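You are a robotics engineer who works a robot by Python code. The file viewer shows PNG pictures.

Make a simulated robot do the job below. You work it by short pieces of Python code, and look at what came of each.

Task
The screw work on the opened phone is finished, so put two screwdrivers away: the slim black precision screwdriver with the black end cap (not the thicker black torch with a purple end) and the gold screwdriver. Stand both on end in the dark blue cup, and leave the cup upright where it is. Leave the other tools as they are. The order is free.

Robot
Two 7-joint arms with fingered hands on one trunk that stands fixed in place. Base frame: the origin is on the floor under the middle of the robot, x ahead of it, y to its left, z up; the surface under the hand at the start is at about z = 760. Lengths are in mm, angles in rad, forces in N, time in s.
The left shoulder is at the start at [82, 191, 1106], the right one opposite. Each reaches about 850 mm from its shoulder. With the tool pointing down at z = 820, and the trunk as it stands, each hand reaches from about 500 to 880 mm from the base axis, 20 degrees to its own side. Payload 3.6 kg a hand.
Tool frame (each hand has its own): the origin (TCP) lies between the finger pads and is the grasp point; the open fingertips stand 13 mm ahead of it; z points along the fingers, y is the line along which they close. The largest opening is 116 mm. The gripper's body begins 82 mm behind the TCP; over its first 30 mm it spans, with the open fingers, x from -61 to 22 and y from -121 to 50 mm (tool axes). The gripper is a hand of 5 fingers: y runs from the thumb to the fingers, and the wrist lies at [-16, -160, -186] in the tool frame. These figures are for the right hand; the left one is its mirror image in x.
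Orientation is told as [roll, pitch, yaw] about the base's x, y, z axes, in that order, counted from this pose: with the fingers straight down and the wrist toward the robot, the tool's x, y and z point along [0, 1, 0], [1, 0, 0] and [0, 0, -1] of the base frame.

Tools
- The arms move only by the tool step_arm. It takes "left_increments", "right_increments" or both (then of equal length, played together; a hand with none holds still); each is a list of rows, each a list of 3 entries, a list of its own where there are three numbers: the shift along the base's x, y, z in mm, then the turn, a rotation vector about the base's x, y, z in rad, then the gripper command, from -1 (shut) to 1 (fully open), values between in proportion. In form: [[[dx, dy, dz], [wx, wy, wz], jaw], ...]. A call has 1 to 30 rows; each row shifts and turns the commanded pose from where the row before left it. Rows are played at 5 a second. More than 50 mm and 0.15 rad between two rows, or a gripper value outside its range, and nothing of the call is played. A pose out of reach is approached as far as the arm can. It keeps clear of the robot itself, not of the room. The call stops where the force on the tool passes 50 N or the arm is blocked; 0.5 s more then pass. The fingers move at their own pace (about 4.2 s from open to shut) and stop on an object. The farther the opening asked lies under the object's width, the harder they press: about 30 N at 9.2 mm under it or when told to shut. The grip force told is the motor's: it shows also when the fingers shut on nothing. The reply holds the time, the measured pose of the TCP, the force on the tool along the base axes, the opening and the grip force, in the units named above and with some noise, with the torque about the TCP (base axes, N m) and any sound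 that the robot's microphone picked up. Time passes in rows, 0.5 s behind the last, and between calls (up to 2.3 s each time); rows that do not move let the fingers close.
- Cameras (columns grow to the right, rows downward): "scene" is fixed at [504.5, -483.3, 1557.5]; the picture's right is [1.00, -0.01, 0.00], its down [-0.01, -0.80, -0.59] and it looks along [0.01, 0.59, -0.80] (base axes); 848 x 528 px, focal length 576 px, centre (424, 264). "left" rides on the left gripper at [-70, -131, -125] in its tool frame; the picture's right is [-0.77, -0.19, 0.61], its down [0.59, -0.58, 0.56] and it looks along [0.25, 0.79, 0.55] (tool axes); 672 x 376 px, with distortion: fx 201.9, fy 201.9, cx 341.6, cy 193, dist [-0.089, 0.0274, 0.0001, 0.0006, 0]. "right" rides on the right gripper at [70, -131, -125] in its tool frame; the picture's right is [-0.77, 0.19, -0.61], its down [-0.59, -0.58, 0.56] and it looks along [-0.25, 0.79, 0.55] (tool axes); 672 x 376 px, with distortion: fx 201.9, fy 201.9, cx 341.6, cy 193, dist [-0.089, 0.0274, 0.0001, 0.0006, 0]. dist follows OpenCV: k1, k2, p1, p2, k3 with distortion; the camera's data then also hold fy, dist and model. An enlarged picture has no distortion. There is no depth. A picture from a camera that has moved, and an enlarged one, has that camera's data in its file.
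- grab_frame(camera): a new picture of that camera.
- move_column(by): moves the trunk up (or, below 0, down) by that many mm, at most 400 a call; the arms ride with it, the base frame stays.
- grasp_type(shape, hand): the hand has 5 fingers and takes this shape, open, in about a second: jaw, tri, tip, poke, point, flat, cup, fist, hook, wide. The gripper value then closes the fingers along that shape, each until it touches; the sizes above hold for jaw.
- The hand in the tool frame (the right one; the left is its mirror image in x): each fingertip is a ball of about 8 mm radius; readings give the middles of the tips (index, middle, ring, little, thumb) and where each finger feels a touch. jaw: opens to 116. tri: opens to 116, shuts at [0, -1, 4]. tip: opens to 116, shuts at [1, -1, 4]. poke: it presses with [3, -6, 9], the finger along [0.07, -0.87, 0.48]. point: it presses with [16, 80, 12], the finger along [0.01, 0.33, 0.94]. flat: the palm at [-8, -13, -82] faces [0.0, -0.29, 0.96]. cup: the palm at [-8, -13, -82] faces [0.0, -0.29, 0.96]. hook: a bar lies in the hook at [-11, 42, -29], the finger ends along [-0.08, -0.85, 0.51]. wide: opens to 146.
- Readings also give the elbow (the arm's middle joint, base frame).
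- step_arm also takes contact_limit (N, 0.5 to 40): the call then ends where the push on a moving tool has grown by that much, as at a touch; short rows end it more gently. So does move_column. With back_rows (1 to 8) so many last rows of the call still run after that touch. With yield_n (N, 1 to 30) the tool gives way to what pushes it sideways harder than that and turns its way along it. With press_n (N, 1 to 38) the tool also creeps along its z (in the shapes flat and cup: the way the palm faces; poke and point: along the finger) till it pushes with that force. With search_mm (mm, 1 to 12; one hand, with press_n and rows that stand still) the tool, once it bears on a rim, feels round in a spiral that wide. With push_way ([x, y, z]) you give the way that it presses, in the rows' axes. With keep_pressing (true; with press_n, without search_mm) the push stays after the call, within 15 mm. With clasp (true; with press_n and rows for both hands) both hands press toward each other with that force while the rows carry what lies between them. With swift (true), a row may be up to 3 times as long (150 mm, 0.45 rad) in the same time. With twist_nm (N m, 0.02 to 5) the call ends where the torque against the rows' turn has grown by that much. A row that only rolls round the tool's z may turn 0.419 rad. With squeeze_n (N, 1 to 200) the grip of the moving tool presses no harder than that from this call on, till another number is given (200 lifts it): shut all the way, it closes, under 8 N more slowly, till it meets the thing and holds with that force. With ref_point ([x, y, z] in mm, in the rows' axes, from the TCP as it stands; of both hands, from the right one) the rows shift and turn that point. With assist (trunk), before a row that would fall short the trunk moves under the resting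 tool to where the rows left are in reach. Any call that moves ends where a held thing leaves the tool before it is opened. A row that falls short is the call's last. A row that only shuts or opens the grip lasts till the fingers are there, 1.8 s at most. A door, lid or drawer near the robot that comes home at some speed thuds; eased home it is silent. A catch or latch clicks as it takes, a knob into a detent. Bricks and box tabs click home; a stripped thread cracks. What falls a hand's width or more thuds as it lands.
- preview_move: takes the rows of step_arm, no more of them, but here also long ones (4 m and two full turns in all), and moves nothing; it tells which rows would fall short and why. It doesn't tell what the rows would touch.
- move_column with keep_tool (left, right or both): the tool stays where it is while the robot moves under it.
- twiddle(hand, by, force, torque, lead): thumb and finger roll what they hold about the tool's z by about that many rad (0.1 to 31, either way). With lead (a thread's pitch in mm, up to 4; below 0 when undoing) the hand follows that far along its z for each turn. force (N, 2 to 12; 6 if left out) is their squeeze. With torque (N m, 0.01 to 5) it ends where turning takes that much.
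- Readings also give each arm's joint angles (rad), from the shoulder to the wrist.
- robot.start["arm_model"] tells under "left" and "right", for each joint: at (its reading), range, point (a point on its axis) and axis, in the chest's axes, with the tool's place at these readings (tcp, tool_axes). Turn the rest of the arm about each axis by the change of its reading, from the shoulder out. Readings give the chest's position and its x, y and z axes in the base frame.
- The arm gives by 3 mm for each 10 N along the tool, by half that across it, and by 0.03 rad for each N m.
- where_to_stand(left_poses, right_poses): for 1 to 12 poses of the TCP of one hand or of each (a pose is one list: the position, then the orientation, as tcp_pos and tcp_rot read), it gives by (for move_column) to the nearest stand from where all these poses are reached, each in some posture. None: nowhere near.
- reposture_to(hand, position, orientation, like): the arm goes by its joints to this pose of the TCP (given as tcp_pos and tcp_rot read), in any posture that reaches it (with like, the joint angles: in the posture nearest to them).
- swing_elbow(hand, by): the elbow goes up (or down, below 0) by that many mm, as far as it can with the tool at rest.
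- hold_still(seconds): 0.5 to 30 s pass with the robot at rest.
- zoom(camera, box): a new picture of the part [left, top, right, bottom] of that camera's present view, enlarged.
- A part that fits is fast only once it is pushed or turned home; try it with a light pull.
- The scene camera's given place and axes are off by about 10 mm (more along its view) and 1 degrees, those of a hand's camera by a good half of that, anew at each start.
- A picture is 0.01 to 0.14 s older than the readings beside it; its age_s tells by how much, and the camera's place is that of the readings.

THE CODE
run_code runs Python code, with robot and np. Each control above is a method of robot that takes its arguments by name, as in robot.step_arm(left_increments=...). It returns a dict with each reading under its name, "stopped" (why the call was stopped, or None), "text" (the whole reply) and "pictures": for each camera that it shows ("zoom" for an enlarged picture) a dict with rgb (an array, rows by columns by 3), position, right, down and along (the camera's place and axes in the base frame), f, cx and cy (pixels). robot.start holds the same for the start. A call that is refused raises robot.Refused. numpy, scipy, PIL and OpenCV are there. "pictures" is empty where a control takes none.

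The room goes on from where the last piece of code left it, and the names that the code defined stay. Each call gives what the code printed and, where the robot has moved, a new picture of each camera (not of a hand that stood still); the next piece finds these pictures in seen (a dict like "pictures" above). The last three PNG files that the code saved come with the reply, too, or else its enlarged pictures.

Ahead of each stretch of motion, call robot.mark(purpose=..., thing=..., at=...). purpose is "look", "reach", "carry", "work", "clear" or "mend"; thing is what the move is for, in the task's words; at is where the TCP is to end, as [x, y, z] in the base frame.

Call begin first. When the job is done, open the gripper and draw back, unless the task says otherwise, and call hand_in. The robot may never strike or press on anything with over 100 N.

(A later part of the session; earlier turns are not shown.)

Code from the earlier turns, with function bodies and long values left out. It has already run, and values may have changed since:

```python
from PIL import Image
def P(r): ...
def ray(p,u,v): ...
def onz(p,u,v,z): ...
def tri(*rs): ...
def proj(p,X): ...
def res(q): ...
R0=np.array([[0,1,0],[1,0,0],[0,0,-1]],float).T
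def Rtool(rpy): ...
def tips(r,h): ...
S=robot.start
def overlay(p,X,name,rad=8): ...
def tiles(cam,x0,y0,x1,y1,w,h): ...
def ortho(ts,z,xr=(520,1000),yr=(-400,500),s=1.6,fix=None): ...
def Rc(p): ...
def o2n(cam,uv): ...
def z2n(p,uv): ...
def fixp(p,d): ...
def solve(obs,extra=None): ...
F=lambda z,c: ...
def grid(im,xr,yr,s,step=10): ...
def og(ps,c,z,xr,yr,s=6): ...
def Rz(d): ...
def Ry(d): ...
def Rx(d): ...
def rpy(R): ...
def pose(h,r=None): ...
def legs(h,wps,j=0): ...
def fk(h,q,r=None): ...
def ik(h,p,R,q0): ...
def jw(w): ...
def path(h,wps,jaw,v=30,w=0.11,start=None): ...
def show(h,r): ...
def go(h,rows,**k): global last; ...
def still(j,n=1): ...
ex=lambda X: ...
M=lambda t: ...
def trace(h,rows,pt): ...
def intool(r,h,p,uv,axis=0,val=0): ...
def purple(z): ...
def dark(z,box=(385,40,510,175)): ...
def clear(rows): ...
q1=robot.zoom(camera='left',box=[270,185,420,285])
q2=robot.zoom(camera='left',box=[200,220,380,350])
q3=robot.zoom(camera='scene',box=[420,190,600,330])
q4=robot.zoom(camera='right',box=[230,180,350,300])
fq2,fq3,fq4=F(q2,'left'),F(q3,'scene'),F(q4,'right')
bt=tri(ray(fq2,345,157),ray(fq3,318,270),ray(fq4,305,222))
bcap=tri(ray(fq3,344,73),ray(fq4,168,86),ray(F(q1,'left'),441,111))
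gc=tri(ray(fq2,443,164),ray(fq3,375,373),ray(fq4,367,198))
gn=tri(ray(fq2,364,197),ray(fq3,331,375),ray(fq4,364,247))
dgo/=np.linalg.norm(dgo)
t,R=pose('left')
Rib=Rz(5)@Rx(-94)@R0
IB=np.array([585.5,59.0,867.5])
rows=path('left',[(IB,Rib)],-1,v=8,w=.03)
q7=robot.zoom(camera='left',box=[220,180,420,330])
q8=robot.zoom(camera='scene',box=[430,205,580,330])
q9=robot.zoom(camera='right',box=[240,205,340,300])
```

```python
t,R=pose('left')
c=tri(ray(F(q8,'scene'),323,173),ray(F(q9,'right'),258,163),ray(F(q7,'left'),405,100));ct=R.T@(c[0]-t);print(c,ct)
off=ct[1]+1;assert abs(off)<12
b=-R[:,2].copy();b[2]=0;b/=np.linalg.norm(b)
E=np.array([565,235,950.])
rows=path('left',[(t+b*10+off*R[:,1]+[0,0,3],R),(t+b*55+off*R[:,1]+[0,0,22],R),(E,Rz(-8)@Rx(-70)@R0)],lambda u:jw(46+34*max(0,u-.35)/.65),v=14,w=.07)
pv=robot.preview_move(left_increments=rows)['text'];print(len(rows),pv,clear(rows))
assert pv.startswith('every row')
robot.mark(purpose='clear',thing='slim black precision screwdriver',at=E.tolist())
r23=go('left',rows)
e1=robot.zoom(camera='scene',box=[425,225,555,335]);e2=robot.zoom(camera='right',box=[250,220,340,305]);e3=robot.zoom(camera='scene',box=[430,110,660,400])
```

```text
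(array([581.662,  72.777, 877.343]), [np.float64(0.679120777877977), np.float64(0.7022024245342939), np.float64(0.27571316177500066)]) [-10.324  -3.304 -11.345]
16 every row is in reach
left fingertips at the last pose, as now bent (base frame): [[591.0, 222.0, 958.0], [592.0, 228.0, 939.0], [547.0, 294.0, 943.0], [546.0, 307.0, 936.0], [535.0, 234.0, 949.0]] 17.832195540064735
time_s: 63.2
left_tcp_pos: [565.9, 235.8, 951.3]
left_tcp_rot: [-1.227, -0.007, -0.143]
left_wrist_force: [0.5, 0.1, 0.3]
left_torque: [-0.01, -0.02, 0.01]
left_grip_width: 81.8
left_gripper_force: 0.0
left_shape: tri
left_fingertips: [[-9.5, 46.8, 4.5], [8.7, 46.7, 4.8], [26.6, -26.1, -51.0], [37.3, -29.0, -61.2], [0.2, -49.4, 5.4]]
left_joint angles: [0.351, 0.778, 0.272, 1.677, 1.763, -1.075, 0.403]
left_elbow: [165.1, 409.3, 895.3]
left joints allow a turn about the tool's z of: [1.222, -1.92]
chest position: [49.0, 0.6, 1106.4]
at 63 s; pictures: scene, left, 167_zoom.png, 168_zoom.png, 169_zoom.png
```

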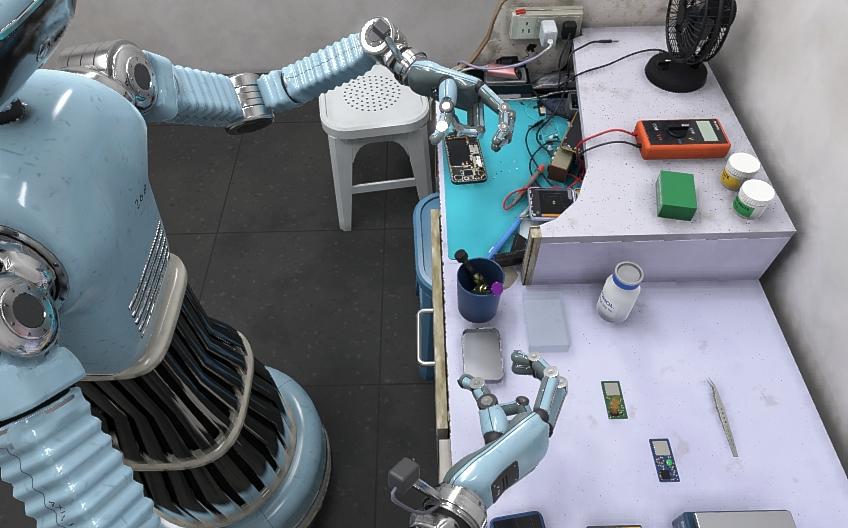

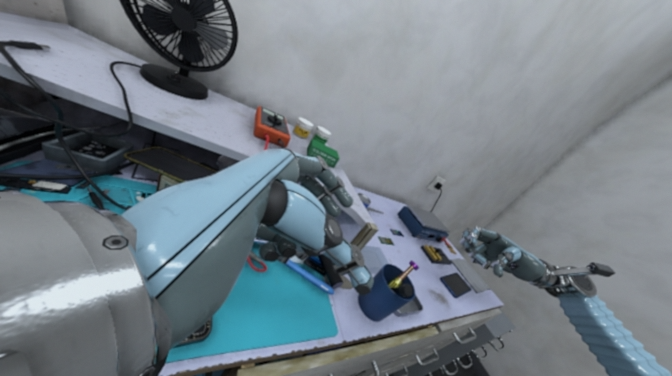

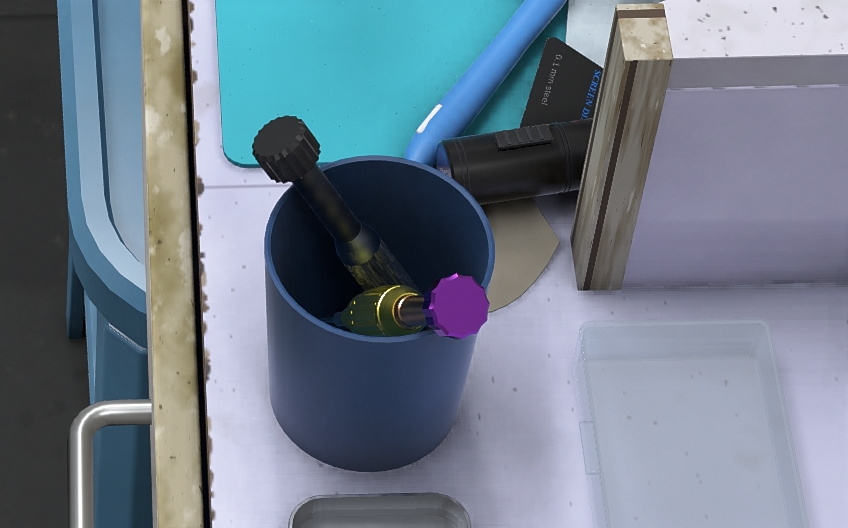

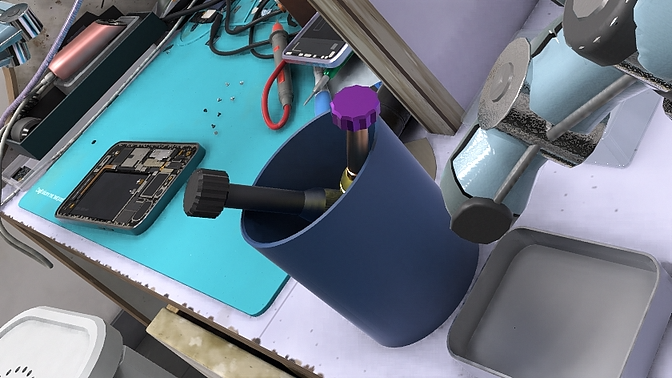

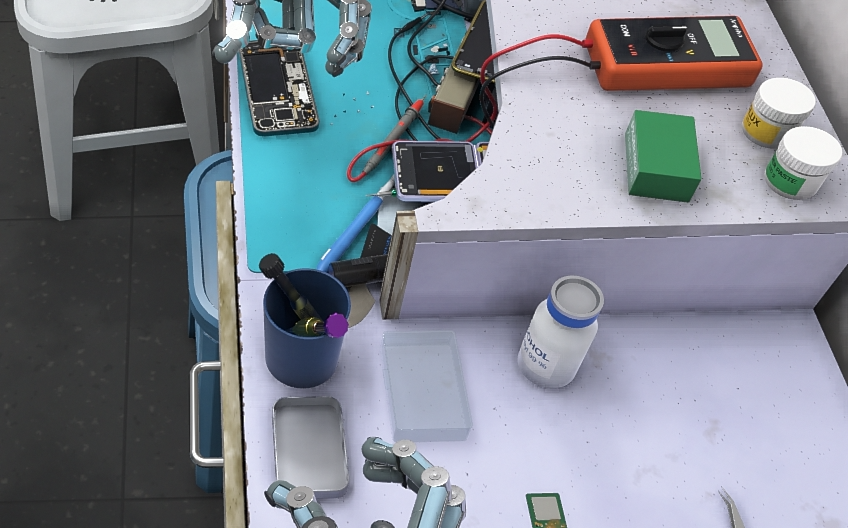

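```python
fe1,fe2=F(e1,'scene'),F(e2,'right')
bc=tri(ray(fe1,286,149),ray(fe2,207,194));bn=tri(ray(fe1,352,236),ray(fe2,305,203));gc=tri(ray(fe1,456,306),ray(fe2,355,108))
d=bn[0]-bc[0];d/=np.linalg.norm(d);print('black cap',bc,'tip',bc[0]+117*d,'lean',np.degrees(np.arccos(-d[2])))
print('gold cap',gc,'lean if tip on floor',np.degrees(np.arccos((gc[0][2]-763.5)/127)))
e4=robot.zoom(camera='scene',box=[425,225,555,335]);print('change',np.abs(P(e4)['rgb'].astype(int)-P(e1)['rgb']).mean())
now=robot.grab_frame(camera='scene')['pictures']['scene']['rgb']
Image.fromarray(np.hstack([S['pictures']['scene']['rgb'][:,410:],now[:,410:]])).resize((1314,792)).save('a.png')
```

```text
black cap (array([551.413,  64.516, 864.726]), [np.float64(0.4458070368135817), np.float64(0.44580703681372497)]) tip [610.573  43.682 765.958] lean 32.41702842682439
gold cap (array([599.892,   0.09 , 867.539]), [np.float64(0.4212765308156101), np.float64(0.42127653081565947)]) lean if tip on floor 34.994356558634244
change 0.8002295954831332
at 63 s; pictures: a.png
```

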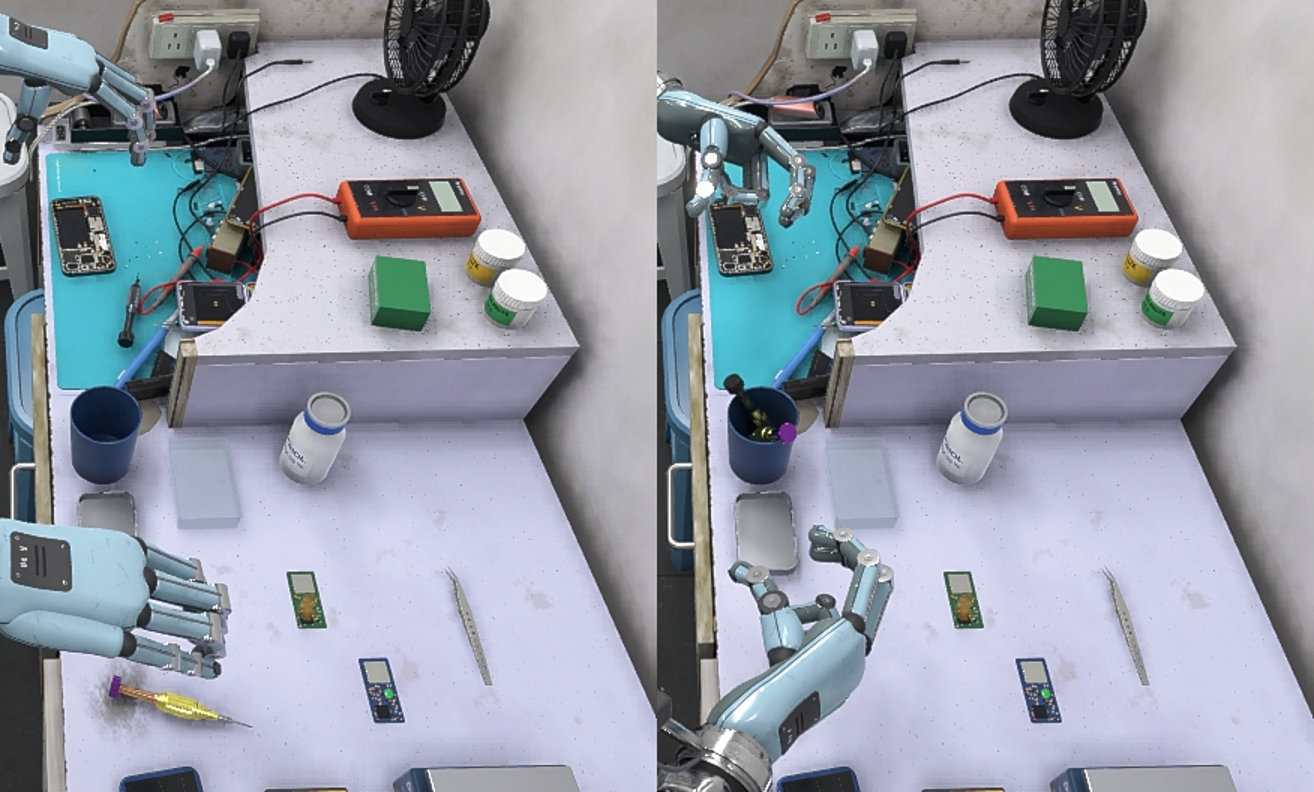

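Request:
hand_in()

```text
Handed in.
```

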